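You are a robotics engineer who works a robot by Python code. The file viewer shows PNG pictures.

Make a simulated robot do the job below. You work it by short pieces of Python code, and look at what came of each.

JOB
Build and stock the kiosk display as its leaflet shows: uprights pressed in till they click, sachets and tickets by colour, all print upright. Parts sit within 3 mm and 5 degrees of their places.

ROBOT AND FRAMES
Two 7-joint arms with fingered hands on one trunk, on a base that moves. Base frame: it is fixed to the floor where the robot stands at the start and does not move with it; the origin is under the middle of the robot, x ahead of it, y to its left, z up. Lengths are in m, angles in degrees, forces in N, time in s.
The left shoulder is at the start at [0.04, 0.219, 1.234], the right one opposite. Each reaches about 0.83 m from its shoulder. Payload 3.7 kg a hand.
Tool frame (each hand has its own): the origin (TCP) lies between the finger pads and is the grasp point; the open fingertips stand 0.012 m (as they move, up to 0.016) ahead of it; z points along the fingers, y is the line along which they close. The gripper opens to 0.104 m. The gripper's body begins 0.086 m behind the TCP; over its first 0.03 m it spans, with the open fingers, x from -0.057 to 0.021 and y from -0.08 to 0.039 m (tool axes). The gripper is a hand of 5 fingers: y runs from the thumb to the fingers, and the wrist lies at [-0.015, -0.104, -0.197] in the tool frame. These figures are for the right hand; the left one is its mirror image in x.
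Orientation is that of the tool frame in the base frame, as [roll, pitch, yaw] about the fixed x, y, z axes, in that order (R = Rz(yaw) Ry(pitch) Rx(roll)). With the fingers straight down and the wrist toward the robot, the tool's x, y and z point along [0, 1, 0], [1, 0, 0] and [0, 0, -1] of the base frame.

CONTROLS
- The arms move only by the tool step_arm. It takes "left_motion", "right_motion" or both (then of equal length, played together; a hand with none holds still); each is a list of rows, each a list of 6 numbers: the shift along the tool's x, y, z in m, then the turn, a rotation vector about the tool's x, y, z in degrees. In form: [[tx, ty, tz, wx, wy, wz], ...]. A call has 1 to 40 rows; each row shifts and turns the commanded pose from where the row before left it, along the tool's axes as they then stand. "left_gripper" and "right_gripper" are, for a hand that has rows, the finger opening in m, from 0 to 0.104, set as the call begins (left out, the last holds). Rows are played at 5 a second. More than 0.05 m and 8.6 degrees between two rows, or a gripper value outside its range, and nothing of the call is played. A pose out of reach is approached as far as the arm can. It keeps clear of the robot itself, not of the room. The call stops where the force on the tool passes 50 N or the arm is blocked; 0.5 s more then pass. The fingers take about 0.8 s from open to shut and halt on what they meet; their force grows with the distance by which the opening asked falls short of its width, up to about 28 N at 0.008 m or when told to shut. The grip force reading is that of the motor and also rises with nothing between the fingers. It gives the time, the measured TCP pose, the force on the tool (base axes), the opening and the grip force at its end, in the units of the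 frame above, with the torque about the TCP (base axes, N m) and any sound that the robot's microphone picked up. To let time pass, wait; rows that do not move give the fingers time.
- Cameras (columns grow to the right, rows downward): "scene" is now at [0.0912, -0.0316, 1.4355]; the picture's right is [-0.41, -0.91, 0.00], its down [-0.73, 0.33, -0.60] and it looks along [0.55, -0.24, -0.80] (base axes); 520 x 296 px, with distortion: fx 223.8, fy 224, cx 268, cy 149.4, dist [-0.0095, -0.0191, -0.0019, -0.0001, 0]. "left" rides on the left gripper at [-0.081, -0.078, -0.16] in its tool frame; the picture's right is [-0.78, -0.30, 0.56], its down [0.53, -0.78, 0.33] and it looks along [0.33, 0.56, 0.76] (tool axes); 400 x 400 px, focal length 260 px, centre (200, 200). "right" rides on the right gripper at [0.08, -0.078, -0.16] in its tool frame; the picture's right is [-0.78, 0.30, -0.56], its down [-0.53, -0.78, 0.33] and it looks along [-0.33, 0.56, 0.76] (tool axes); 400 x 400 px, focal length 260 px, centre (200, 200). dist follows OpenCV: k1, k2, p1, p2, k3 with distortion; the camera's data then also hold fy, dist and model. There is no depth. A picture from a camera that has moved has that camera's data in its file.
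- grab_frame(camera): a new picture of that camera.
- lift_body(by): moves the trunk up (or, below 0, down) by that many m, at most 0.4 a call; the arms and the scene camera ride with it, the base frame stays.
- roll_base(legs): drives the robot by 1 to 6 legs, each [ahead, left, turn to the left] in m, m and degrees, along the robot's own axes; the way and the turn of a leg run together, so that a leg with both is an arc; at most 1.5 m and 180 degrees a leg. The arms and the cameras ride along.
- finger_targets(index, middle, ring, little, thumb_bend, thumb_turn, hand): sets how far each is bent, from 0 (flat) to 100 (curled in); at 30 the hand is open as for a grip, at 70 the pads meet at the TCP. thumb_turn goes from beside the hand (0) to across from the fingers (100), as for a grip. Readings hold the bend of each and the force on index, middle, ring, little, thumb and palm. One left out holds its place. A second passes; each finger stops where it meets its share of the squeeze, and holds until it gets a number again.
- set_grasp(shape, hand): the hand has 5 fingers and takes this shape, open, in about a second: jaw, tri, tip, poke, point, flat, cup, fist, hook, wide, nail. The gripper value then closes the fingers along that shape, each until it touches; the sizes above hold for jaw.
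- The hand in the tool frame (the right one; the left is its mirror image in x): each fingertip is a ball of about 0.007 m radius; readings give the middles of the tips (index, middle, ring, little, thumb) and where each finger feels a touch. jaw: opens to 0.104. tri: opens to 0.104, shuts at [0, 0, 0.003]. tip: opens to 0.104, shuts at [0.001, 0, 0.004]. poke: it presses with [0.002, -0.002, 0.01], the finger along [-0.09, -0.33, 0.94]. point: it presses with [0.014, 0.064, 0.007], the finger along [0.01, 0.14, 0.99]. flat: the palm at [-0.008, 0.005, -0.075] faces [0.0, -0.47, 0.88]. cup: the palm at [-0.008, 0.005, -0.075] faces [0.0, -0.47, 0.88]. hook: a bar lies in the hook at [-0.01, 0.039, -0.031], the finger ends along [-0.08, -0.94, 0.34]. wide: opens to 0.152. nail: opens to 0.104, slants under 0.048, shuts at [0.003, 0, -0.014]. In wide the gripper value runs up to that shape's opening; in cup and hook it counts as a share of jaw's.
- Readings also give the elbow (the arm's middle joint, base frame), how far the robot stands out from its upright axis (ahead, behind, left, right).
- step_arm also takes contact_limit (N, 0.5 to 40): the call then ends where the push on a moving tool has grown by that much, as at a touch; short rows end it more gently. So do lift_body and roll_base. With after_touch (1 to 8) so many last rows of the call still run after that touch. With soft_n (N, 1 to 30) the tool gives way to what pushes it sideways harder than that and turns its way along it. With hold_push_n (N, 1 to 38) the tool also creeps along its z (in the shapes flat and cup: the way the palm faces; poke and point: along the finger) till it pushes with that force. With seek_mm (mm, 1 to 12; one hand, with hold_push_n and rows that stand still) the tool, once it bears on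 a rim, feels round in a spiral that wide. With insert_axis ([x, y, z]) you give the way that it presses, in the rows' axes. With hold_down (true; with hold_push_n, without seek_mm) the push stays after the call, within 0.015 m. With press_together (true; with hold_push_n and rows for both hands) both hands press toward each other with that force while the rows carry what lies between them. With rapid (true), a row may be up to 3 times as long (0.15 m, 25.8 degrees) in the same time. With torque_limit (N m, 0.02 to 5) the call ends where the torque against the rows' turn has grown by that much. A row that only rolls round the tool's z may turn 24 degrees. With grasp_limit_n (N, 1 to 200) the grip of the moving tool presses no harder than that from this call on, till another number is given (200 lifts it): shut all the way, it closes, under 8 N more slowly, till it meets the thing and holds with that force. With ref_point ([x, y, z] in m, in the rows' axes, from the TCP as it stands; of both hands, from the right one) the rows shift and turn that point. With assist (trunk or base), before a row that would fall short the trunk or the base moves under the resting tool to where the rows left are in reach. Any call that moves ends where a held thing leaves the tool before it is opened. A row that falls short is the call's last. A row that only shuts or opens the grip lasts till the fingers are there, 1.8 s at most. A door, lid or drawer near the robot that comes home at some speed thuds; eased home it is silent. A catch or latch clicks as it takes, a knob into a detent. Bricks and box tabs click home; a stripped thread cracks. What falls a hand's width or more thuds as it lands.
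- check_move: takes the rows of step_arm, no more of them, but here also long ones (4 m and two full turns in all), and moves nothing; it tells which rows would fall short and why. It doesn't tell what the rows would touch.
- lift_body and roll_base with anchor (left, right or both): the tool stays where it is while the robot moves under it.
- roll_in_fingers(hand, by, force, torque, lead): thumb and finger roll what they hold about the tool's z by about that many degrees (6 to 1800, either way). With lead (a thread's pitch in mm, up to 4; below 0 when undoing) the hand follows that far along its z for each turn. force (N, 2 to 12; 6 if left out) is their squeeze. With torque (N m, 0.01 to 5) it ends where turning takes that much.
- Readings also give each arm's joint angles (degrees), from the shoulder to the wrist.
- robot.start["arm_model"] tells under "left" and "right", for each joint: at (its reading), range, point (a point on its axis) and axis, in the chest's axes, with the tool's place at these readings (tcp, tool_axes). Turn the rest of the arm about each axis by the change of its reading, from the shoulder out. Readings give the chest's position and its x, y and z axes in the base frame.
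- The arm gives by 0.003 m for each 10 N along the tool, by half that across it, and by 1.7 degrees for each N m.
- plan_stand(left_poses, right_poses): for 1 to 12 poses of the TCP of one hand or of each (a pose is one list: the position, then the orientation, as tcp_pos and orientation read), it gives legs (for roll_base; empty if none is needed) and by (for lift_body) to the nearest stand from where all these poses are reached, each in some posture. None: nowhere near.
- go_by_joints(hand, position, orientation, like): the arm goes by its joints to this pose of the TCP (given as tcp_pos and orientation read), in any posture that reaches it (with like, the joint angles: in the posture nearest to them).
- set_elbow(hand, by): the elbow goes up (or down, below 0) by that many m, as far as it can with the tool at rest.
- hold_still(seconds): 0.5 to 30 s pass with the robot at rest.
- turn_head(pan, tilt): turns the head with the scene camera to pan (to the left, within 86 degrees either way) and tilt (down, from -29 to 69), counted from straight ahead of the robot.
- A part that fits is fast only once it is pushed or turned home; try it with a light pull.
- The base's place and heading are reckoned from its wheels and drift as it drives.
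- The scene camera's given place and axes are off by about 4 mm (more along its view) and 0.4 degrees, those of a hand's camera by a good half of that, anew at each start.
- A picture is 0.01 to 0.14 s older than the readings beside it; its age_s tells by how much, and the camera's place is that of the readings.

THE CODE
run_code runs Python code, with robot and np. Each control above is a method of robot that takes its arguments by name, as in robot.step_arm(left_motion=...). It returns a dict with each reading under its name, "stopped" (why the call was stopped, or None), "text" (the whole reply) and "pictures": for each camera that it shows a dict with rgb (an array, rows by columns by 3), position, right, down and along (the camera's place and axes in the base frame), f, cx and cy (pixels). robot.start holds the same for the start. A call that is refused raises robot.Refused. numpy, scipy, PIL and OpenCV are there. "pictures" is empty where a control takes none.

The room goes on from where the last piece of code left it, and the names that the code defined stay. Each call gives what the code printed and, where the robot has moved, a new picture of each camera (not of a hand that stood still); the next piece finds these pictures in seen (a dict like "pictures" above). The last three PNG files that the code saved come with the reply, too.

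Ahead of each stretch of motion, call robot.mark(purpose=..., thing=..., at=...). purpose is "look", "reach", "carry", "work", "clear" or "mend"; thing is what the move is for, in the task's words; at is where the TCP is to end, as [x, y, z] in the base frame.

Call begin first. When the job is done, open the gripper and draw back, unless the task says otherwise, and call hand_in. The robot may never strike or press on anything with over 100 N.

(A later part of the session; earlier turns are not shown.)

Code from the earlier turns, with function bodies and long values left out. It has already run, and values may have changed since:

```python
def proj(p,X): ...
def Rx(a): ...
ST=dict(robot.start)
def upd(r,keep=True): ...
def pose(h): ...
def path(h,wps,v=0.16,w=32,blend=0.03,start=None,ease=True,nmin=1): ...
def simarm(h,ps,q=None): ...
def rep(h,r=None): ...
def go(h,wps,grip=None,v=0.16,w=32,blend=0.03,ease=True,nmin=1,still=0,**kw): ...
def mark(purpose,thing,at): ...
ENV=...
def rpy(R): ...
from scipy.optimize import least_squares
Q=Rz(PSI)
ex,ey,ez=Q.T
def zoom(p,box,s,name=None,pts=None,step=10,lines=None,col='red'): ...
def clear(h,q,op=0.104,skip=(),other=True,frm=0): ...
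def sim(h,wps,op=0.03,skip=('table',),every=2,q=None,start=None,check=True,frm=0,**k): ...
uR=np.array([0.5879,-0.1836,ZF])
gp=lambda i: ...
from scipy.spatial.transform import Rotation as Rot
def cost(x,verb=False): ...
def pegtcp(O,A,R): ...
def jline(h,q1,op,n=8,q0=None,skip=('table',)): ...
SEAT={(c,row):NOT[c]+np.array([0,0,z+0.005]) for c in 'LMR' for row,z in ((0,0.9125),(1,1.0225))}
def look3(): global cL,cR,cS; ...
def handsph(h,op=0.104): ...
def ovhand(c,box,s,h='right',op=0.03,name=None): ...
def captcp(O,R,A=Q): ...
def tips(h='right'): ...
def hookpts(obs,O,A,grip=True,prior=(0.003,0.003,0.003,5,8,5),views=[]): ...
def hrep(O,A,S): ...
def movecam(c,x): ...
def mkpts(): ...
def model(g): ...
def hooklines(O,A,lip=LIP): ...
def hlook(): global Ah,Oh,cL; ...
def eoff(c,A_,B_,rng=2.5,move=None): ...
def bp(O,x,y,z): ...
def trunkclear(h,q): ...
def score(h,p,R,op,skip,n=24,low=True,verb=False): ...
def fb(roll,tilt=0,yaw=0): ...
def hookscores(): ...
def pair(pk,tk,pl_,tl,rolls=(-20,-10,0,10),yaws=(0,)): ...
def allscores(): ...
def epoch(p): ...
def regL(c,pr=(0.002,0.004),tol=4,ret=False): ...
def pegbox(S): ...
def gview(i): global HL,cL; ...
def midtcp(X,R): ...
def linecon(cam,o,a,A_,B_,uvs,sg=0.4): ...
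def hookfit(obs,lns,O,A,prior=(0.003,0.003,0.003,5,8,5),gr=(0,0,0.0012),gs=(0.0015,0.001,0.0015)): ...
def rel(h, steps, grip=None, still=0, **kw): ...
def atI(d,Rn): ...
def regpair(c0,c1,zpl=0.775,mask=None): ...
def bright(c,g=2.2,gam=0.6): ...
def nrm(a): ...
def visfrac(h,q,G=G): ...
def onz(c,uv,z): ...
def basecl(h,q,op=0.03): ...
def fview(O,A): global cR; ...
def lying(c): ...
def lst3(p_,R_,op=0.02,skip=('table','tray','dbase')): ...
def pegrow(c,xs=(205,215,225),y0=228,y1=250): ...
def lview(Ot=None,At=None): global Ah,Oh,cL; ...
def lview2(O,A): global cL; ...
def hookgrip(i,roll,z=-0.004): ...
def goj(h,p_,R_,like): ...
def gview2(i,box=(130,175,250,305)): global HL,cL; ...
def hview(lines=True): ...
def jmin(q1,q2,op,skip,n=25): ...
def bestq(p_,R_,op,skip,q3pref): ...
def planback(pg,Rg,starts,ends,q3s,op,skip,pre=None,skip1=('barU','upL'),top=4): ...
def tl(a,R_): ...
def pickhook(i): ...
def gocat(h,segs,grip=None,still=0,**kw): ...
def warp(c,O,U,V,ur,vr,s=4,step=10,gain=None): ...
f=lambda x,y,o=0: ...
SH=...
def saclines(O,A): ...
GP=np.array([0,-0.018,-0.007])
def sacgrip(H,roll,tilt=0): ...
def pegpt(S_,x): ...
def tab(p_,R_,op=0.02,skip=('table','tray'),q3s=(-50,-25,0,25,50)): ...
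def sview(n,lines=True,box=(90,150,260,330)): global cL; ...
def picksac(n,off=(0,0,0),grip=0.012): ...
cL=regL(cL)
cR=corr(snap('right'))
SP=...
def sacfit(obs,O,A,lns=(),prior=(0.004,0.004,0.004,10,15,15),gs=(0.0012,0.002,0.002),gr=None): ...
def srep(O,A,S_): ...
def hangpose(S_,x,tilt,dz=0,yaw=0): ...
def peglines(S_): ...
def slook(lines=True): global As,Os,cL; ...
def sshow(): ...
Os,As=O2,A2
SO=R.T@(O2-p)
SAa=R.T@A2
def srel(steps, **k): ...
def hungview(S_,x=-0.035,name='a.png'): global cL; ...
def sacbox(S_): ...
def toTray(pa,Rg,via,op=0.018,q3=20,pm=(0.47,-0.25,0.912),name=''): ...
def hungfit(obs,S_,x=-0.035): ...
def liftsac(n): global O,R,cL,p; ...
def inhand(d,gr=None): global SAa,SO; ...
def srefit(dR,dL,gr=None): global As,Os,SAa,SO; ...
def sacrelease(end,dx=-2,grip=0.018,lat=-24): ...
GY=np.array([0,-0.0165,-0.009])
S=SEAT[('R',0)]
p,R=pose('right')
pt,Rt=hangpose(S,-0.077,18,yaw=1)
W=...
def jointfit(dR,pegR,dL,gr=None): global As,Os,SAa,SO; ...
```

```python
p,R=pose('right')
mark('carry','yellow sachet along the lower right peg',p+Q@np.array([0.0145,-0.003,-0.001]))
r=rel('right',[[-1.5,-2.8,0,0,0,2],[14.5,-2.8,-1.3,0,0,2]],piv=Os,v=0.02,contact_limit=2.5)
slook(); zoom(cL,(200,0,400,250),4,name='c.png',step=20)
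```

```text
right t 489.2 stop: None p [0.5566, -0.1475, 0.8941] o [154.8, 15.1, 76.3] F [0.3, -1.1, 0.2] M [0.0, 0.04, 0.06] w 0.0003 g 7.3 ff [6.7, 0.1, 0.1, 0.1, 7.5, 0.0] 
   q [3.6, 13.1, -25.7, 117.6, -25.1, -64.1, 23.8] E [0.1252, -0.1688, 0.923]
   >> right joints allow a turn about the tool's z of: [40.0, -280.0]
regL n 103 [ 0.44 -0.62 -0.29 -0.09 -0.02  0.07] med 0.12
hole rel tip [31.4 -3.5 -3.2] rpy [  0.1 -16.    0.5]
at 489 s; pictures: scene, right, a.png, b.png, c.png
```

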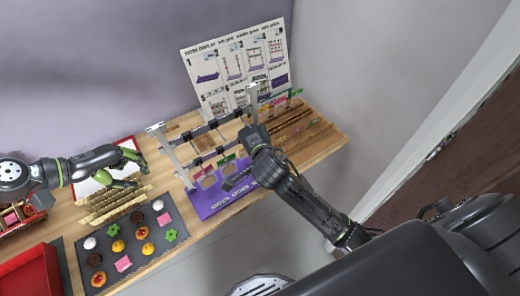

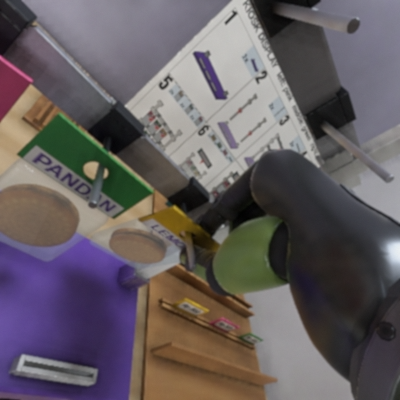

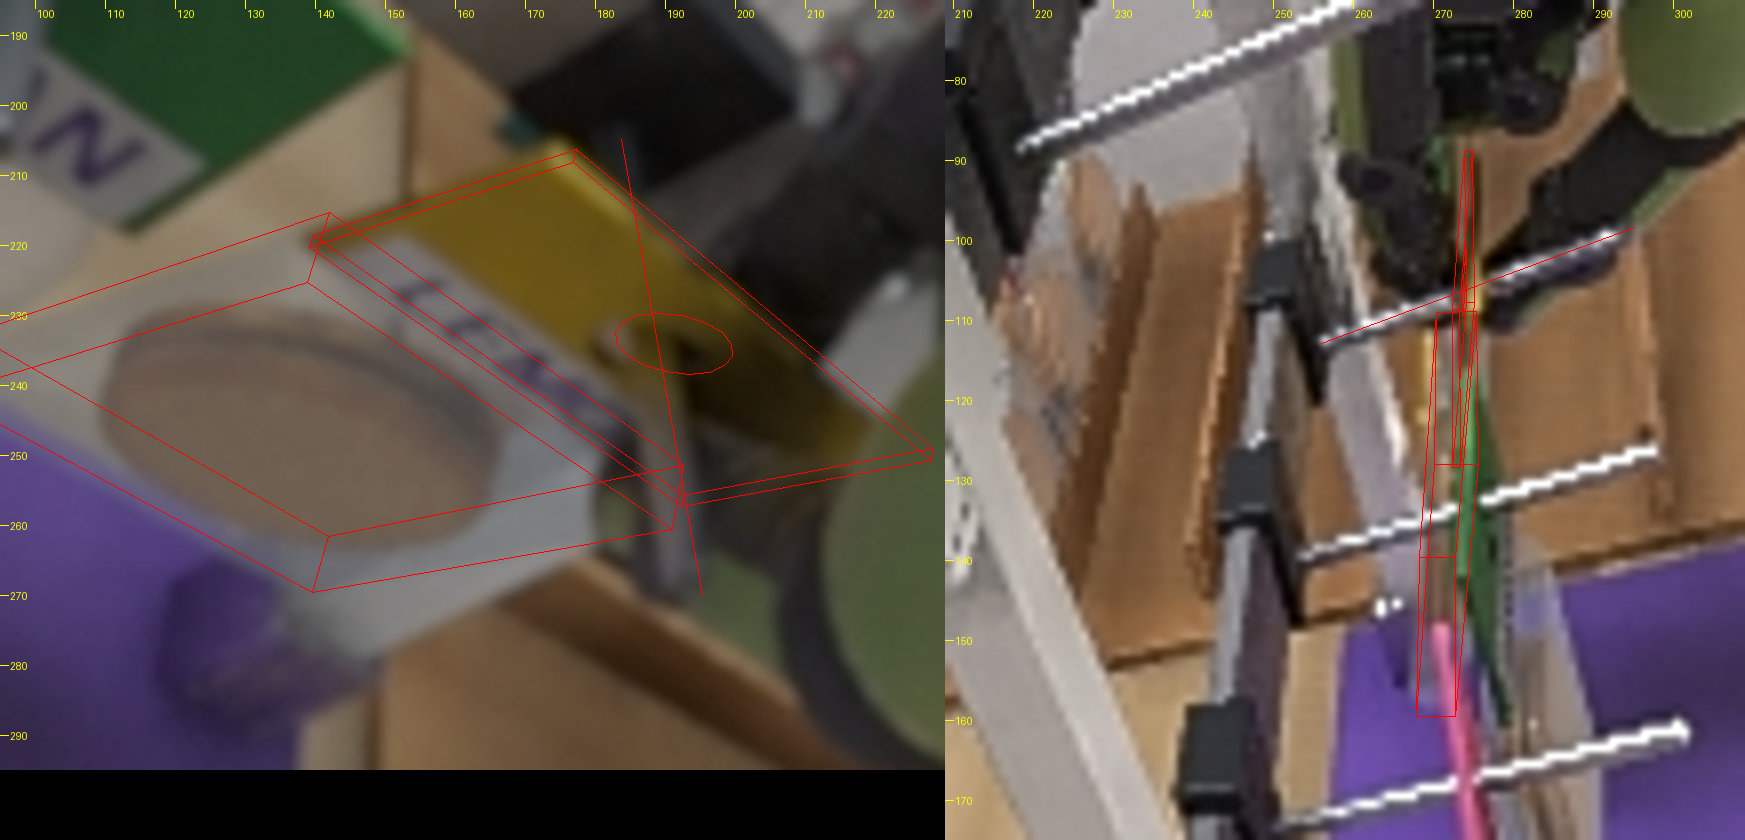

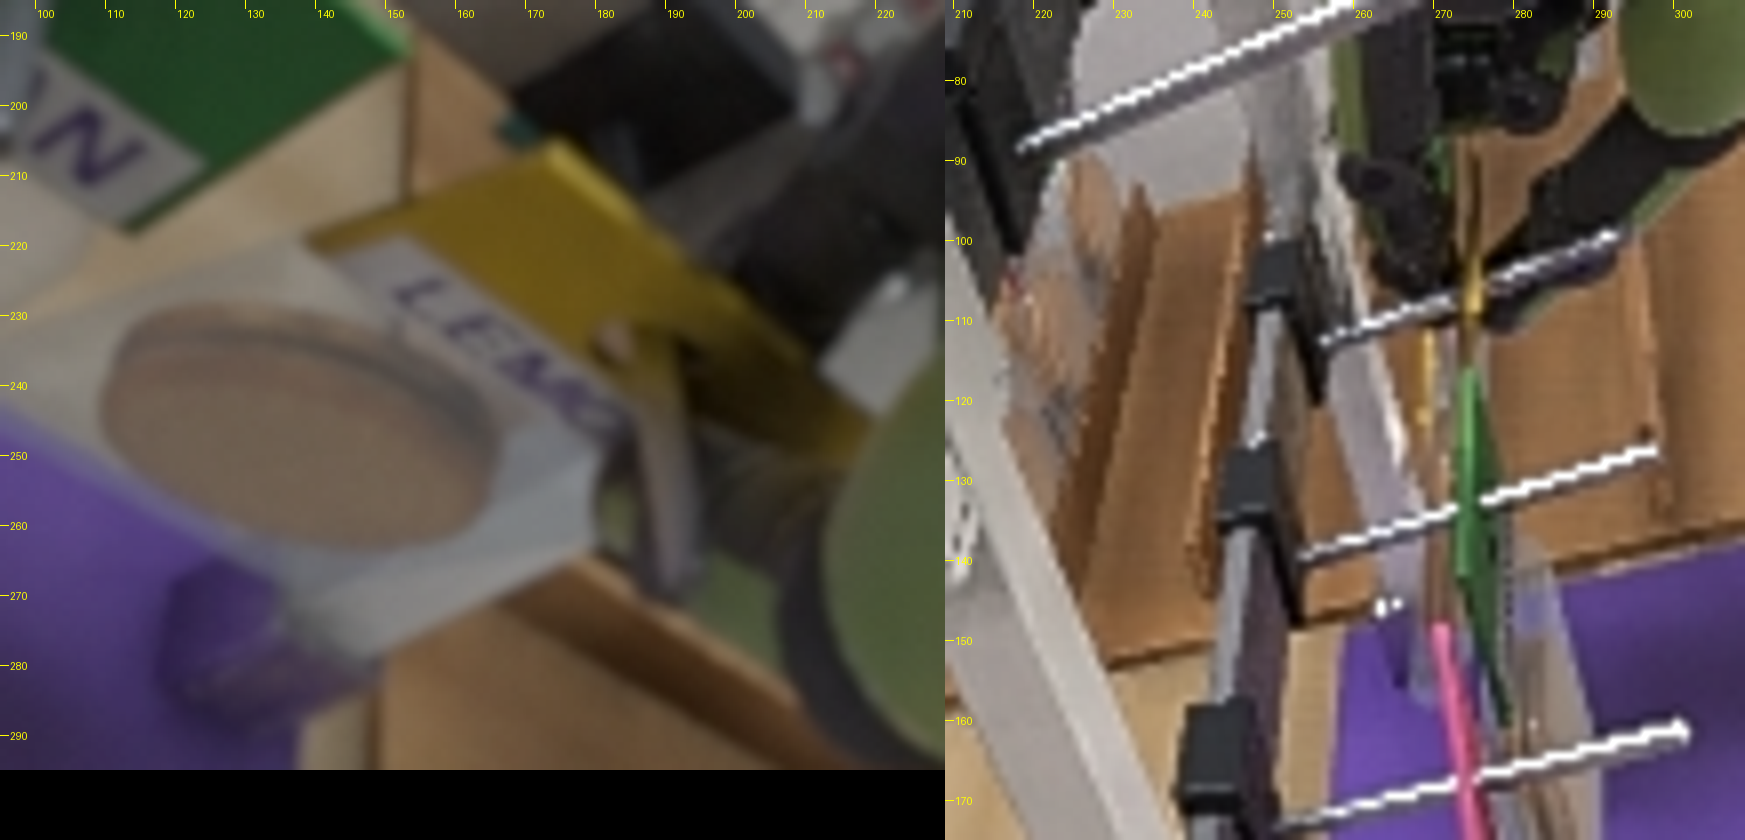

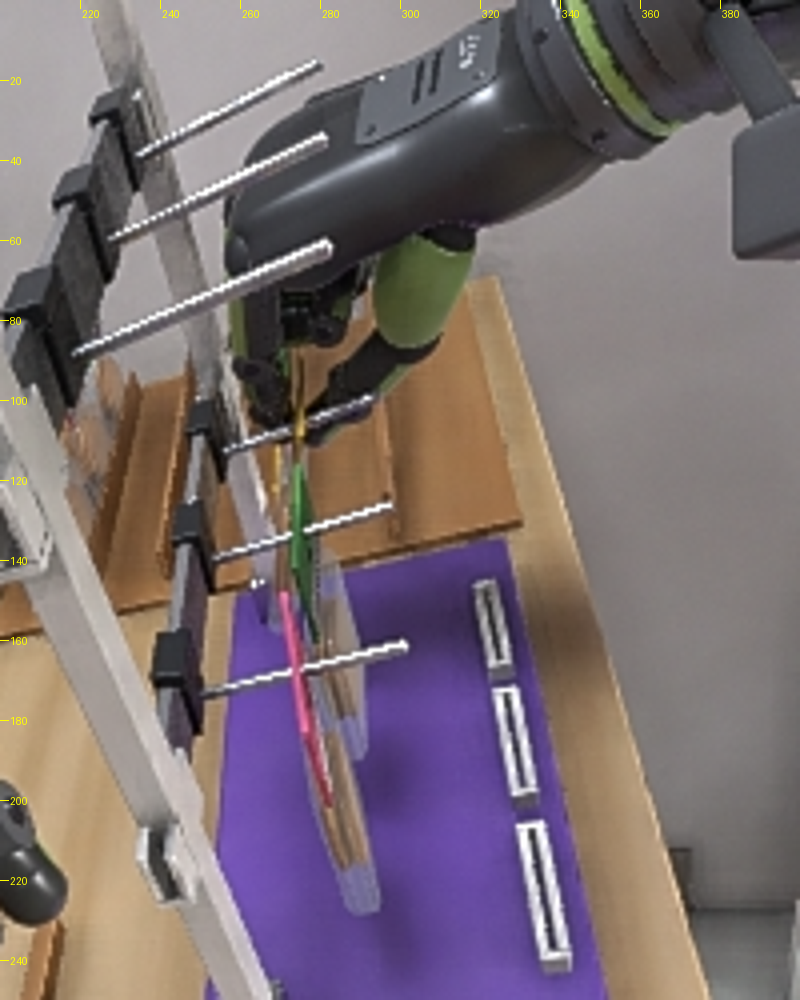

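```python
p,R=pose('right'); m=lambda *v: p+Q@np.array(v)/1e3
rl=lambda a,R_: Q@Rx(a)@Q.T@R_
end=(np.array([0.47,-0.205,0.905]),tl(18,fb(-8)))
mark('clear','yellow sachet',end[0])
segs=[([(m(-3,-0.5,-0.8),R)],dict(v=0.012)),([(m(-8,-29,-1),rl(5,R)),(m(-48,-33,1),tl(1,rl(7,R))),end],dict(v=0.08,blend=0.005))]
st=pose('right'); ps=[]
for w_,k in segs: x_=path('right',w_,start=st,**k); ps+=x_; st=x_[-1]
o=simarm('right',ps); print([clear('right',o_[0],0.018,('table','pegR0')) for o_ in o])
r=gocat('right',segs,grip=0.018)
ENV['sacR0']=sacbox(S)
hungview(S)
```

```text
[(0.005, 'barL:0'), (0.006, 'barL:0'), (0.006, 'pegR1:17'), (0.006, 'pegR1:17'), (0.006, 'pegR1:17'), (0.008, 'pegR1:15'), (0.003, 'upR:1'), (0.002, 'upR:1'), (0.015, 'pegR1:15'), (0.022, 'pegR1:15'), (0.032, 'pegR1:15'), (0.043, 'pegR1:15'), (0.055, 'pegR1:15'), (0.062, 'pegR1:15'), (0.065, 'pegR1:15')]
right t 492.9 stop: None p [0.4709, -0.2067, 0.9078] o [161.8, 7.9, 85.0] F [0.0, 0.0, 0.3] M [0.0, 0.0, 0.01] w 0.0183 g 0.1 ff [0.1, 0.0, 0.0, 0.0, 0.1, 0.0] 
   q [-8.4, 35.6, -11.0, 132.6, 7.2, -62.4, 22.6] E [0.044, -0.2714, 0.9755]
   >> right joints allow a turn about the tool's z of: [70.0, -280.0]
regL n 103 [ 0.35 -0.95 -0.09 -0.04  0.04  0.03] med 0.12
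at 494 s; pictures: scene, right, a.png
```

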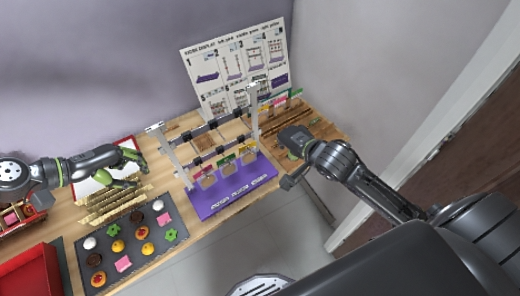

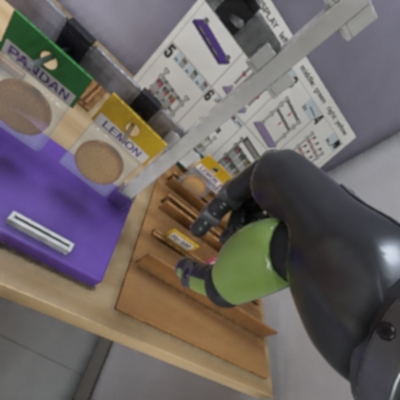

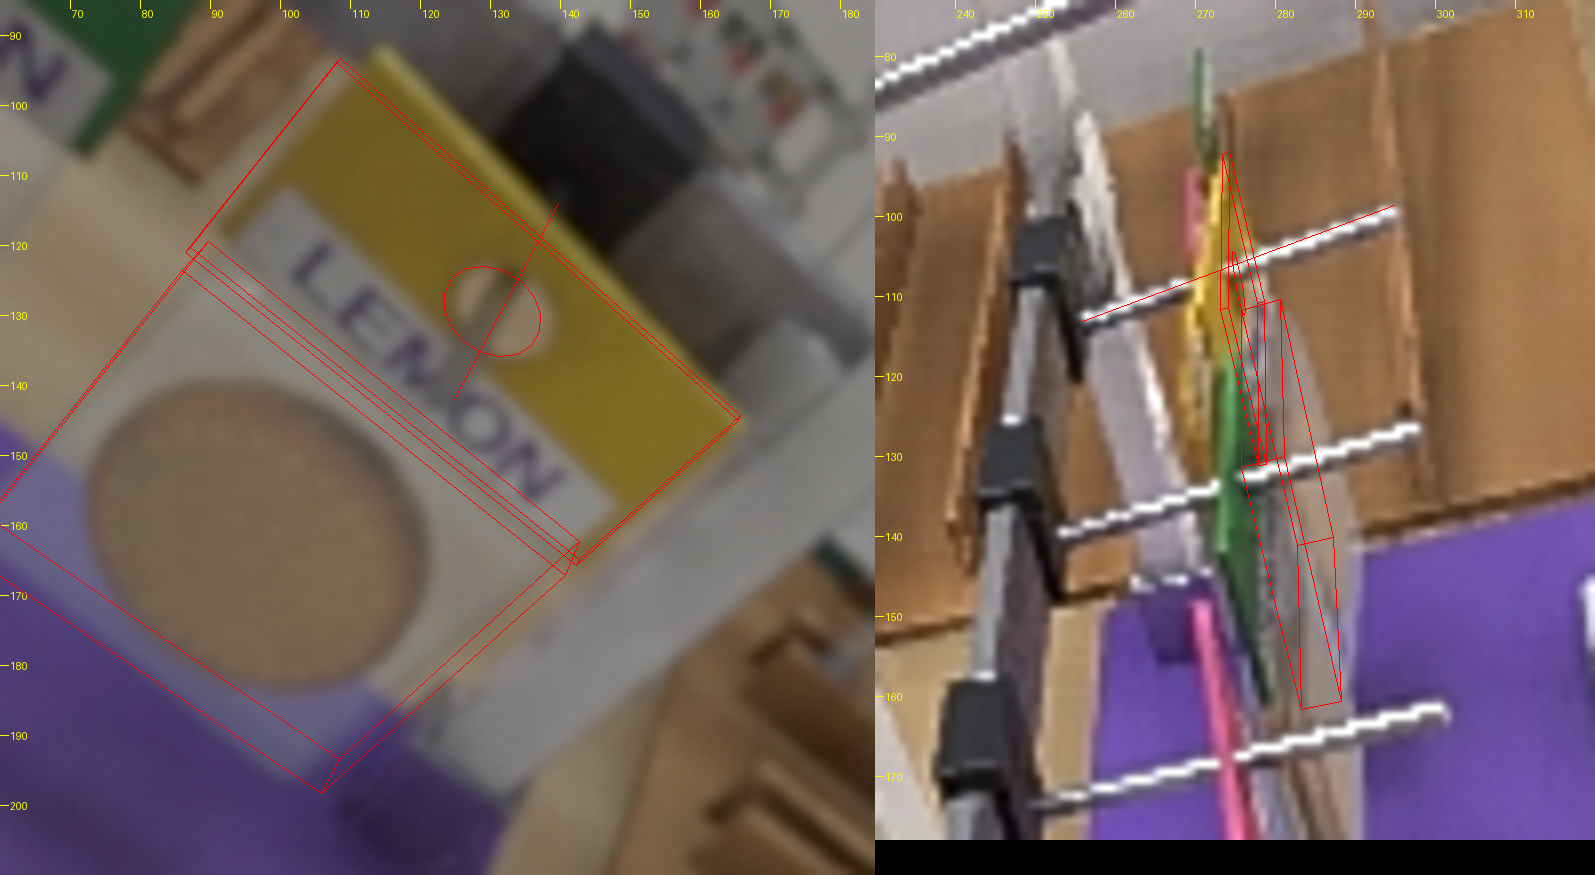

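```python
hungfit([(cR,{'TL':(114,91),'TR':(166.5,146),'BL':(90.5,117),'BR':(143,167),'H':(131.7,130),'lTL':(100.5,111.5),'lTR':(149,157)}),(cL,{'TL':(270.7,112),'TR':(273,93)})],S)
GU=np.array([0,-0.018,0.002])
def sacgrip(H,roll,tilt=0,gp=None):
    A=tl(tilt,Q); R_=tl(tilt,fb(roll)); return midtcp(H+A@(GP if gp is None else gp),R_),R_
for n,col,rolls in (('p2','L',(-18,-10,0)),('g2','M',(-25,-18)),('y2','R',(0,10))):
    for roll in rolls:
        print(n,roll,'pick'); tab(*sacgrip(SH[n],roll,0,GU),q3s=(0,25),skip=('table','tray','sachB'))
        print('  hang'); tab(*sacgrip(pegpt(SEAT[(col,1)],-0.035),roll,8,GU),op=0.018,skip=('table','peg'+col+'1','barU'),q3s=(-45,-20))
```

```text
fit mm [ 3.4 -1.4 -0.3] deg [ 2.16  0.53 -4.1 ] sd [0.8 0.3 0.5] [0.85 2.31 1.42] rms 0.97 n 24
[-1.   2.1 -0.2  0.2 -0.7  2.3 -1.5 -1.   0.8 -0.8  1.  -0.9  0.3  0.1 -1.9 -0.9  0.4 -0.5]
hole rel seat [-31.6  -1.4 -20. ] rpy [ 2.1  0.6 -4.1]
p2 -18 pick
     [ 51  14  -2  40   8 -51 -26] 36 (0.044, 'upR:22') 0.21
     [ 53   4  27  40 -11 -51 -40] 27 (0.044, 'upR:22') 0.2
  hang
     [  38   -1  -46  115  -13 -112   23] 2 (0.014, 'upL:15') 0.11
     [  22  -20  -31  115  -36 -101   -2] 3 (0.013, 'upL:15') 0.01
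p2 -10 pick
     [ 55  17  -3  33  20 -51 -29] 30 (0.062, 'upR:22') 0.23
     [ 56   9  25  33  -2 -53 -40] 30 (0.062, 'upR:22') 0.22
  hang
     [  38    3  -44  117   -3 -110   30] 5 (0.023, 'upL:15') 0.13
     [  24  -16  -29  117  -25 -103    3] 6 (0.023, 'upL:15') 0.02
p2 0 pick
    none
  hang
     [  44   15  -48  120   15 -102   46] 12 (0.034, 'pegM1:6') 0.16
     [  21  -20  -20  120  -18 -101    1] 3 (0.034, 'pegM1:6') 0.01
g2 -25 pick
    none
  hang
     [  37    7  -43  118  -13 -111   16] 3 (0.044, 'pegR1:12') 0.13
     [ 19 -21 -22 118 -40 -95 -16] 2 (0.044, 'pegR1:12') -0.01
g2 -18 pick
    none
  hang
     [  43   17  -47  120    4 -110   32] 5 (0.044, 'pegR1:12') 0.16
     [ 21 -18 -19 120 -31 -99 -13] 4 (0.044, 'pegR1:12') 0.01
y2 0 pick
     [ 48  12   0  46  21 -60 -22] 34 (0.016, 'upR:22') 0.2
     [ 51   1  27  46   0 -62 -35] 23 (0.016, 'upR:22') 0.18
  hang
     [ 46  45 -44 122  37 -83  45] 21 (-0.001, 'post:32') 0.22
     [ 31  23 -19 122  24 -97  21] 18 (0.002, 'upR:5') 0.19
y2 10 pick
     [ 53  15  -2  36  35 -59 -25] 34 (0.039, 'upR:22') 0.22
     [ 54   6  26  36  12 -63 -35] 29 (0.039, 'upR:22') 0.2
  hang
     [ 44  50 -41 120  46 -72  45] 23 (-0.016, 'post:32') 0.24
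     [ 32  35 -22 120  40 -84  32] 23 (-0.006, 'upR:2') 0.23
at 494 s; pictures: none, as the robot has not moved
```

```python
ENV['upRf']=(np.array([0.5815,-0.2036,0.7755]),np.array([0.5945,-0.1636,1.0815]))
ENV.pop('upRf')
for n,col,opts in (('y2','R',((0,0,15),(0,0,20),(4,0,18))),('g2','M',((-18,8,14),(-18,12,16),(-25,8,14))),('p2','L',((-10,0,12),(-5,5,12)))):
    for roll,t1,t2 in opts:
        pg,Rg=sacgrip(SH[n],roll,t1,GU)
        print(n,roll,t1,t2,'pick'); tab(pg,Rg,q3s=(20,),skip=('table','tray','sachB'))
        print('  hang'); tab(*sacgrip(pegpt(SEAT[(col,1)],-0.035),roll,t2,GU),op=0.018,skip=('table','peg'+col+'1','barU'),q3s=(-35,-15))
pg,Rg=sacgrip(SH['y2'],2,0,GU); pa=pg+[0,0,0.04]; q1=np.array(ST['right_joint angles'])
for q3 in (5,20,35):
    q2=bestq(pa,Rg,0.018,(),q3); print(q3,q2.round(),jmin(q1,q2,0.018,('table','sachB')))
W=[(np.array([0.52,-0.30,0.91]),tl(12,fb(2))),(np.array([0.60,-0.32,0.905]),tl(6,Rg)),(pa,Rg)]
_=sim('right',W,op=0.018,skip=('table','tray'),v=0.15,every=2)
```

```text
y2 0 0 15 pick
     [ 50   4  18  46   7 -62 -31] 27 (0.016, 'upR:22') 0.19
  hang
     [ 34  40 -33 126  26 -82  38] 17 (0.006, 'upR:1') 0.2
     [ 25  24 -18 126  20 -89  21] 17 (0.007, 'upR:1') 0.18
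y2 0 0 20 pick
     [ 50   4  18  46   7 -62 -31] 27 (0.016, 'upR:22') 0.19
  hang
     [ 29  41 -32 129  21 -77  39] 15 (0.007, 'upR:1') 0.19
     [ 21  25 -17 129  17 -83  22] 15 (0.007, 'upR:1') 0.17
y2 4 0 18 pick
     [ 51   6  18  43  12 -63 -31] 29 (0.024, 'upR:22') 0.19
  hang
     [ 30  42 -30 127  28 -75  39] 16 (0.005, 'upR:1') 0.21
     [ 22  26 -15 127  23 -83  22] 16 (0.005, 'upR:1') 0.18
g2 -18 8 14 pick
     [ 60  18  21  19  11 -34 -52] 16 (0.073, 'rwall2:10') 0.25
  hang
     [  28    5  -35  124  -15 -103   14] 12 (0.044, 'pegR1:12') 0.11
     [ 16 -17 -21 124 -31 -92 -11] 5 (0.044, 'pegR1:12') -0.01
g2 -18 12 16 pick
     [ 54  17  23  27  15 -35 -55] 25 (0.073, 'rwall2:10') 0.23
  hang
     [  27    6  -36  125  -17 -101   15] 14 (0.044, 'pegR1:12') 0.1
     [ 15 -17 -21 125 -31 -89 -11] 6 (0.044, 'pegR1:12') -0.02
g2 -25 8 14 pick
     [ 54  13  24  30   0 -34 -48] 27 (0.081, 'rwall2:10') 0.22
  hang
     [ 23  -5 -33 121 -31 -99   1] 15 (0.044, 'pegR1:12') 0.05
     [ 15 -20 -23 121 -40 -89 -13] 3 (0.044, 'pegR1:12') -0.03
p2 -10 0 12 pick
     [ 56  11  16  33   6 -52 -36] 30 (0.062, 'upR:22') 0.22
  hang
     [  25   -9  -34  120  -20 -102   12] 12 (0.027, 'upL:2') 0.05
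p2 -5 5 12 pick
     [ 53  13  16  36  16 -52 -40] 33 (0.071, 'upR:22') 0.22
  hang
     [  26   -6  -33  121  -14 -102   15] 13 (0.032, 'upL:2') 0.06
     [ 18 -21 -24 121 -25 -96  -2] 1 (0.032, 'upL:2') -0.01
5 [ 50.  11.   4.  51.  19. -68. -22.] ((0.006, 'tray:12', np.float64(0.75)), 0.156)
20 [ 51.   5.  18.  51.   8. -69. -29.] ((0.013, 'tray:12', np.float64(0.79)), 0.156)
35 [ 55.  -3.  36.  51.  -7. -69. -38.] ((0.016, 'tray:12', np.float64(0.88)), 0.156)
13 rows: every row is in reach
   [ 0.471 -0.207  0.908] [ -8  35 -11 132   7 -62  22] e0.000 E [ 0.04 -0.27  0.97] (0.065, 'pegR1:15')
   [ 0.481 -0.226  0.908] [ -5  39  -9 128  15 -61  22] e0.000 E [ 0.05 -0.29  0.98] (0.058, 'post:32')
   [ 0.506 -0.273  0.909] [  1  46  -7 117  34 -56  16] e0.000 E [ 0.07 -0.32  1.01] (0.022, 'post:32')
   [ 0.546 -0.306  0.908] [ 14  46 -12 103  45 -57   9] e0.000 E [ 0.12 -0.34  1.02] (0.01, 'post:32')
   [ 0.601 -0.318  0.905] [ 29  40 -19  88  46 -61   4] e0.000 E [ 0.19 -0.32  1.03] (0.021, 'post:32')
   [ 0.656 -0.316  0.898] [ 42  32 -25  71  44 -62  -1] e0.000 E [ 0.25 -0.3   1.04] (0.012, 'upR:22')
   [ 0.698 -0.313  0.893] [ 52  25 -28  54  43 -60  -7] e0.000 E [ 0.3  -0.28  1.07] (0.016, 'upR:22')
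   [ 0.703 -0.312  0.893] [ 53  24 -28  51  43 -60  -8] e0.000 E [ 0.31 -0.27  1.07] (0.02, 'upR:22')
at 494 s; pictures: scene
```

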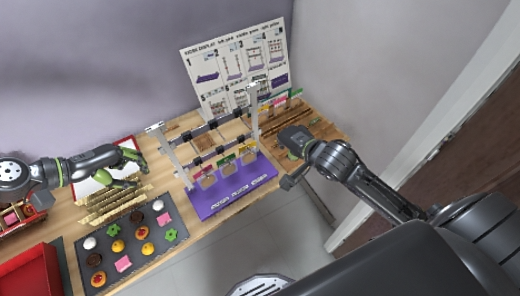

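```python
ENV['tray']=(np.array([0.46,-0.52,0.755]),np.array([0.80,-0.24,0.80]))
ENV['header']=(np.array([0.75,-0.505,0.76]),np.array([0.775,-0.26,0.815]))
GP0=GP.copy(); GP=GU.copy()
pg,Rg=sacgrip(SH['y2'],6,0); pa=pg+[0,0,0.048]
q2=bestq(pa,Rg,0.018,(),28); c=jmin(q1,q2,0.018,('table',),n=41); print(q2.round(),c)
if c[0][0]>0.012:
    mark('reach','back yellow sachet',pa); r=goj('right',pa,Rg,q2); sview('y2')
```

```text
[ 54.   3.  27.  49.   5. -71. -33.] ((0.02, 'sachB:0', np.float64(0.88)), 0.156)
right t 497.4 stop: None p [0.7034, -0.3129, 0.899] o [-179.8, -5.9, 87.9] F [0.7, 0.0, 0.5] M [-0.03, 0.02, -0.02] w 0.0183 g 0.0 ff [0.0, 0.0, 0.0, 0.0, 0.1, 0.0] 
   q [52.9, 3.1, 25.1, 51.3, 6.1, -72.7, -32.1] E [0.3521, -0.1778, 1.0587]
regL n 103 [ 0.46 -0.85 -0.19 -0.06  0.06  0.03] med 0.13
[[ 17.2 -18.2  48.2]
 [-16.5 -19.6  49.1]] [0.0, 0.0, 0.0, 0.0, 0.1, 0.0]
at 497 s; pictures: scene, right, a.png
```

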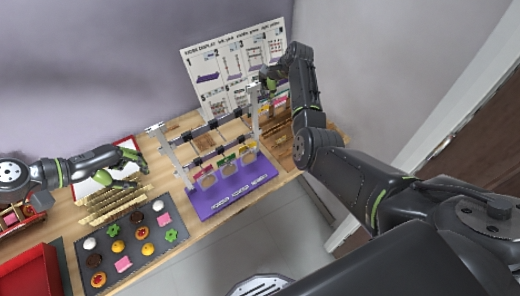

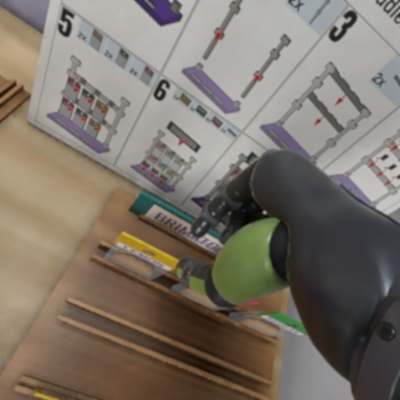

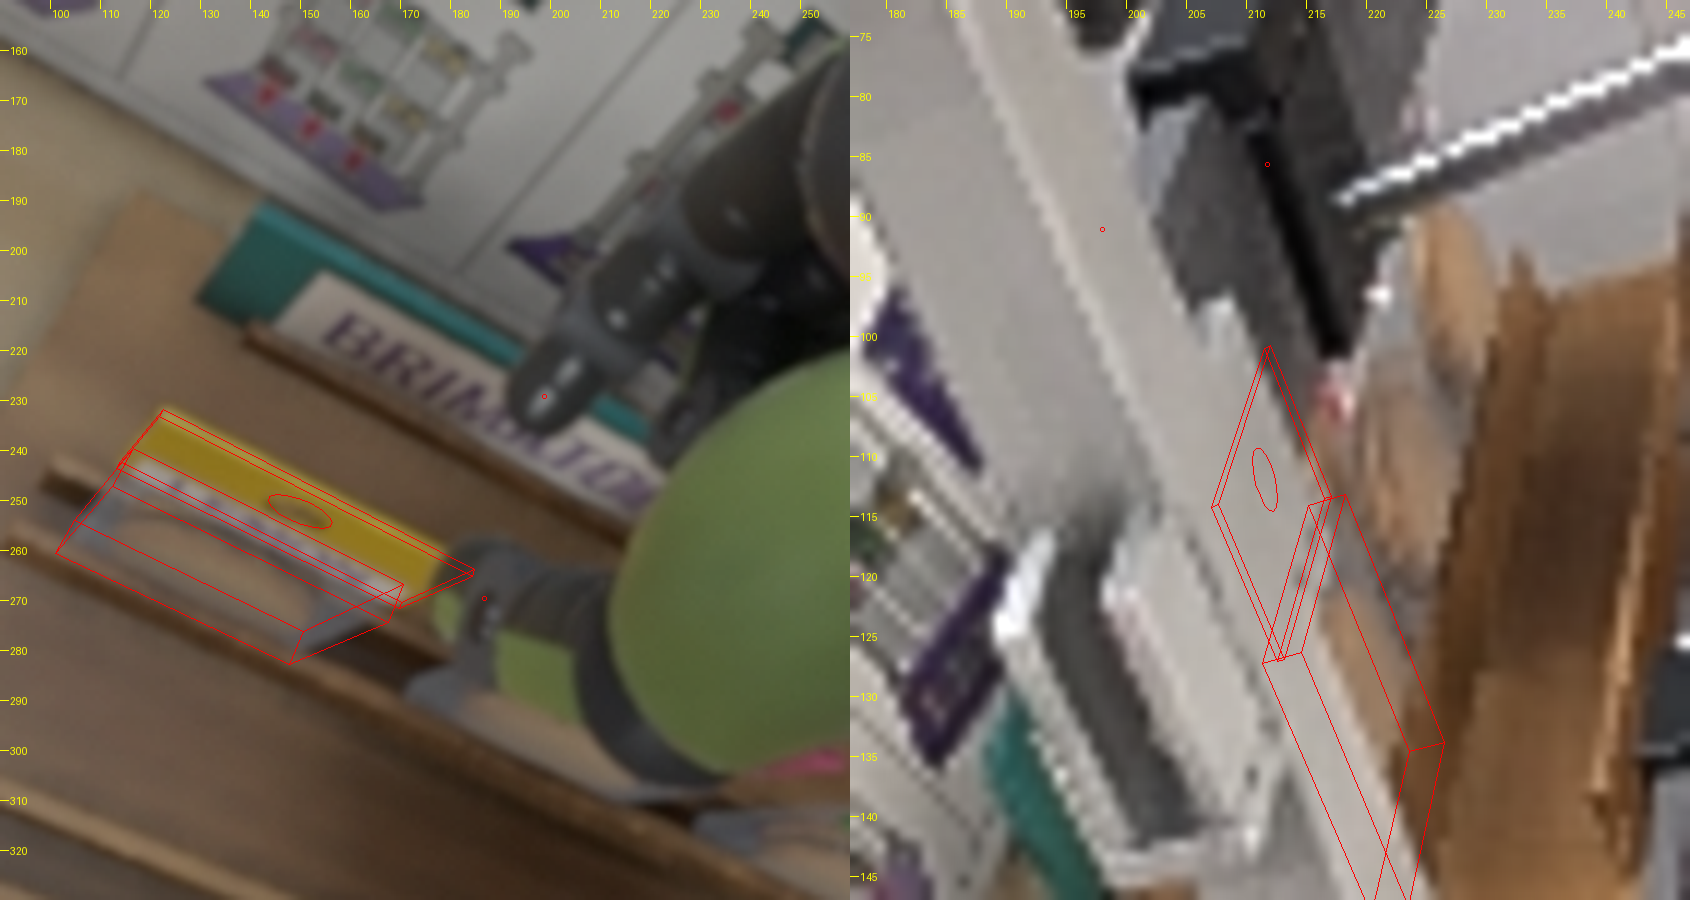

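```python
def picksac(n,off=(0,0,0),grip=0.012):
    T=tips(); m=((T[0]+T[4])/2-SH[n])@Q*1e3; g=GP*1e3+np.array(off); d=g-m; print(m,d)
    r=rel('right',[[d[0],d[1],d[2]+22],list(d)],v=0.06,grip=grip)
    T=tips(); m=((T[0]+T[4])/2-SH[n])@Q*1e3; print(m, ST['right_finger forces'])
    if np.abs(m-g).max()<3.5 and max(ST['right_finger forces'])<0.5:
        r=upd(robot.step_arm(right_motion=[[0.]*6]*3,right_gripper=0.0,grasp_limit_n=7.5)); rep('right',r); print(ST['right_touch'])
    T=tips(); print(((T-SH[n])@Q*1e3)[[0,4]].round(1))
mark('reach','back yellow sachet',pg)
picksac('y2',off=(1,-0.5,-1.5))
liftsac('y2')
```

```text
[  0.3643 -18.8967  48.6333] [  0.6357   0.3967 -48.1333]
right t 499.8 stop: None p [0.7035, -0.3131, 0.8511] o [-179.8, -5.9, 87.7] F [-0.2, 0.7, 0.3] M [0.0, -0.02, -0.01] w 0.0108 g 0.1 ff [0.1, 0.0, 0.1, 0.0, 0.0, 0.0] 
   q [51.6, 3.9, 25.5, 43.9, 7.6, -64.6, -34.3] E [0.3481, -0.1898, 1.0527]
   >> right joints allow a turn about the tool's z of: [70.0, -20.0]
[  0.6232 -18.0852   0.7361] [0.1, 0.0, 0.1, 0.0, 0.0, 0.0]
right t 501.1 stop: None p [0.7036, -0.3128, 0.8508] o [-179.8, -5.9, 87.7] F [-0.1, -0.4, -0.1] M [0.0, -0.04, 0.02] w 0.0 g 7.9 ff [8.7, 0.1, 0.1, 0.0, 8.6, 0.0] 
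   q [51.6, 3.9, 25.5, 43.9, 7.6, -64.6, -34.2] E [0.3501, -0.1846, 1.0524]
   >> right joints allow a turn about the tool's z of: [70.0, -20.0]
[[0.0015, -0.0023, 0.0039], None, None, None, [-0.0005, -0.004, 0.0022]]
[[  2.8 -16.6   0.2]
 [ -9.4 -19.    1. ]]
right t 502.8 stop: None p [0.7046, -0.3107, 0.9002] o [-179.8, -5.9, 87.7] F [0.0, -0.1, -0.3] M [0.02, 0.02, -0.01] w 0.0 g 7.6 ff [8.5, 0.0, 0.0, 0.0, 8.5, 0.0] 
   q [53.0, 3.2, 24.3, 51.1, 6.5, -72.6, -31.5] E [0.3539, -0.1829, 1.0551]
   >> right joints allow a turn about the tool's z of: [80.0, -30.0]
[[0.0017, -0.0016, 0.0025], None, None, None, [-0.0003, -0.0041, 0.0034]] [0.0025, 0.0022, 0.0043] [0.0002, -0.009, 0.0027]
regL n 101 [ 0.41 -0.89 -0.23 -0.06  0.05  0.05] med 0.14
at 503 s; pictures: scene, right, b.png
```

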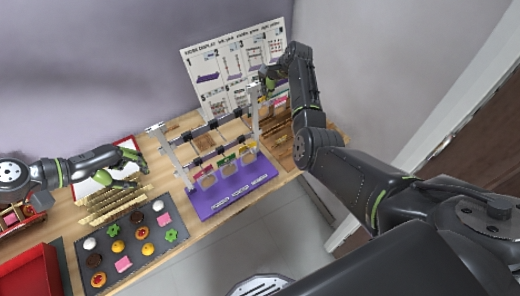

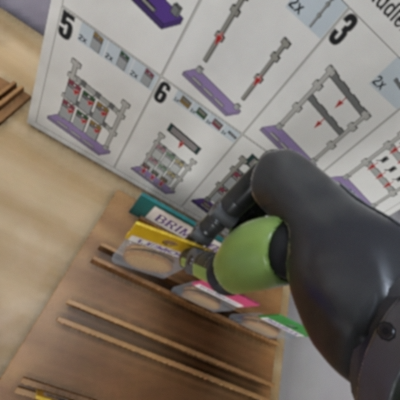

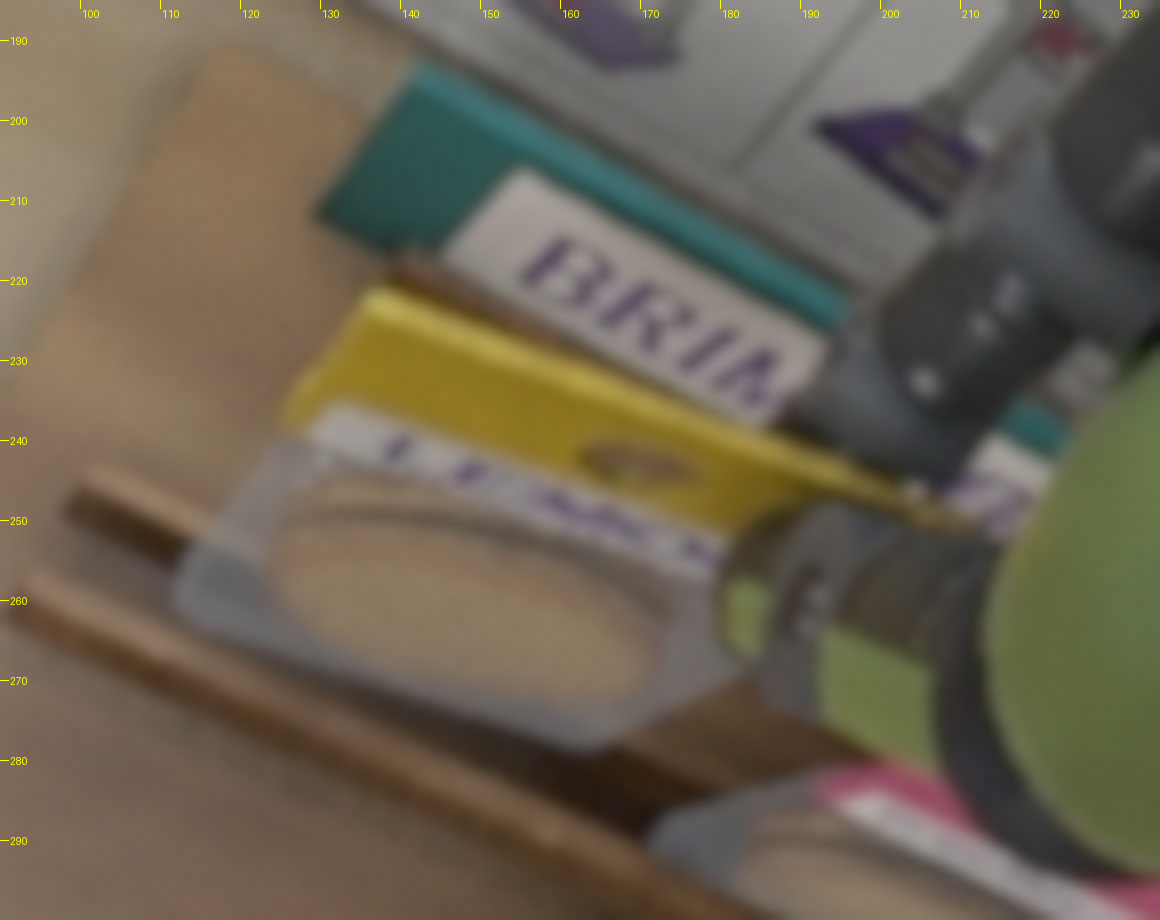

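```python
GY=np.array([0,-0.0178,0.0006])
inhand({'TL':(136.5,221),'BL':(125,238.3),'TR':(212.5,250.5),'H':(170,243),'pL':(111,262),'pR':(163,280),'lTL':(131.5,234.7)},gr=GY)
S=SEAT[('R',1)]
pt,Rt=hangpose(S,-0.077,14,yaw=0); print(pt,rpy(Rt))
p,R=pose('right')
W=[(np.array([0.60,-0.318,0.925]),tl(5,R)),(np.array([0.505,-0.29,0.975]),tl(12,R)),(np.array([0.485,-0.20,1.015]),Rt),(pt-0.022*ex+[0,-0.008,0.002],Rt),(pt,Rt)]
q_,_=sim('right',W,op=0.002,skip=('table','tray','sachB'),v=0.13,every=2)
pf,Rf=hangpose(S,-0.034,14,dz=-0.003); print(rpy(Rf))
for nm,X in (('cup front bottom',uR+Q@np.array([-0.006,0.0195,0.28])),('cup front top',uR+Q@np.array([-0.006,0.0195,0.30])),('upright top',uR+Q@np.array([-0.006,0,0.30])),('upright 280',uR+Q@np.array([-0.006,0,0.28])),('outer',uR+Q@np.array([-0.006,-0.0195,0.28]))): print(nm,(Rf.T@(X-pf)*1e3).round())
```

```text
fit mm [-1.6 -1.1 -3.2] deg [-1.76 -0.82 -1.22] sd [0.8 0.5 1.7] [0.93 0.61 0.67] rms 0.94 n 23
[-0.7  0.3 -1.1 -0.1  1.3  0.4  0.   0.1 -1.1  0.1  2.4  0.2  0.3 -1.5 -2.   1.1  1.1]
[-1.6466 -1.3034 -3.15  ] [-1.8187  2.162   6.7898]
[ 0.5113 -0.1461  1.021 ] [164.1607975060933, -9.340545636954365, 83.24128850231295]
18 rows: every row is in reach
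   [ 0.705 -0.311  0.9  ] [ 53   3  24  50   6 -72 -31] e0.000 E [ 0.35 -0.18  1.06] (0.028, 'upR:22')
   [ 0.686 -0.312  0.905] [ 49   3  25  59   8 -76 -32] e0.000 E [ 0.34 -0.18  1.04] (0.02, 'upR:22')
   [ 0.638 -0.315  0.916] [ 41   1  27  76  11 -84 -34] e0.000 E [ 0.31 -0.16  1.01] (0.031, 'upR:22')
   [ 0.591 -0.314  0.931] [ 34   0  30  91  14 -91 -35] e0.000 E [ 0.29 -0.15  0.98] (0.072, 'upR:22')
   [ 0.547 -0.302  0.953] [ 29  -2  33 105  18 -98 -35] e0.000 E [ 0.27 -0.14  0.96] (0.088, 'upR:15')
   [ 0.509 -0.284  0.975] [  25   -4   35  117   21 -103  -34] e0.000 E [ 0.25 -0.12  0.95] (0.064, 'post:21')
   [ 0.495 -0.243  0.996] [  23  -10   33  128   18 -105  -29] e0.000 E [ 0.25 -0.09  0.95] (0.069, 'upR:1')
   [ 0.486 -0.197  1.014] [  20  -16   27  136   11 -106  -25] e0.000 E [ 0.24 -0.05  0.95] (0.061, 'pegR1:0')
   [ 0.494 -0.153  1.022] [  18  -22   18  139    3 -104  -22] e0.000 E [ 0.23 -0.01  0.96] (0.02, 'pegR1:0')
   [ 0.511 -0.146  1.021] [  18  -22   15  136    1 -101  -21] e0.000 E [ 0.24 -0.01  0.96] (0.005, 'pegR1:0')
[164.1607975060933, -9.340545636954365, 83.24128850231295]
cup front bottom [ -5.  42. -38.]
cup front top [ -2.  48. -57.]
upright top [-21.  50. -60.]
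upright 280 [-24.  44. -41.]
outer [-43.  47. -44.]
at 503 s; pictures: scene
```

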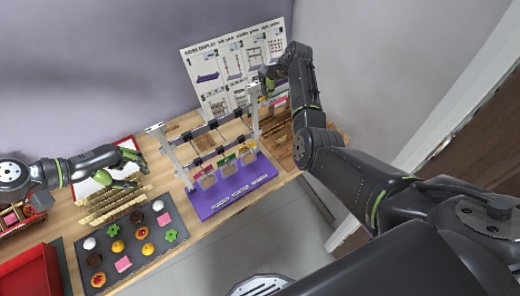

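```python
pt,Rt=hangpose(S,-0.077,16,yaw=0)
W=[(np.array([0.60,-0.32,0.925]),tl(5,R)),(np.array([0.505,-0.29,0.975]),tl(12,R)),(np.array([0.485,-0.20,1.015]),Rt),(pt-0.022*ex+[0,-0.008,0.002],Rt),(pt,Rt)]
mark('carry','yellow sachet to the upper right peg',pt)
r=go('right',W,v=0.13)
slook()
```

```text
right t 507.6 stop: None p [0.509, -0.1488, 1.021] o [162.2, -9.7, 83.8] F [0.0, 0.0, 0.2] M [-0.02, 0.01, -0.02] w 0.0 g 7.4 ff [7.8, 0.0, 0.0, 0.1, 7.8, 0.0] 
   q [12.7, 15.0, -3.4, 137.2, 19.6, -91.1, 17.8] E [0.1698, -0.1993, 0.9399]
   >> right joints allow a turn about the tool's z of: [50.0, -240.0]
regL n 103 [ 0.31 -0.99 -0.24 -0.04  0.03  0.06] med 0.12
hole rel tip [-14.6  -2.7   1.2] rpy [  0.2 -16.    0.2]
at 508 s; pictures: scene, right, a.png, b.png
```

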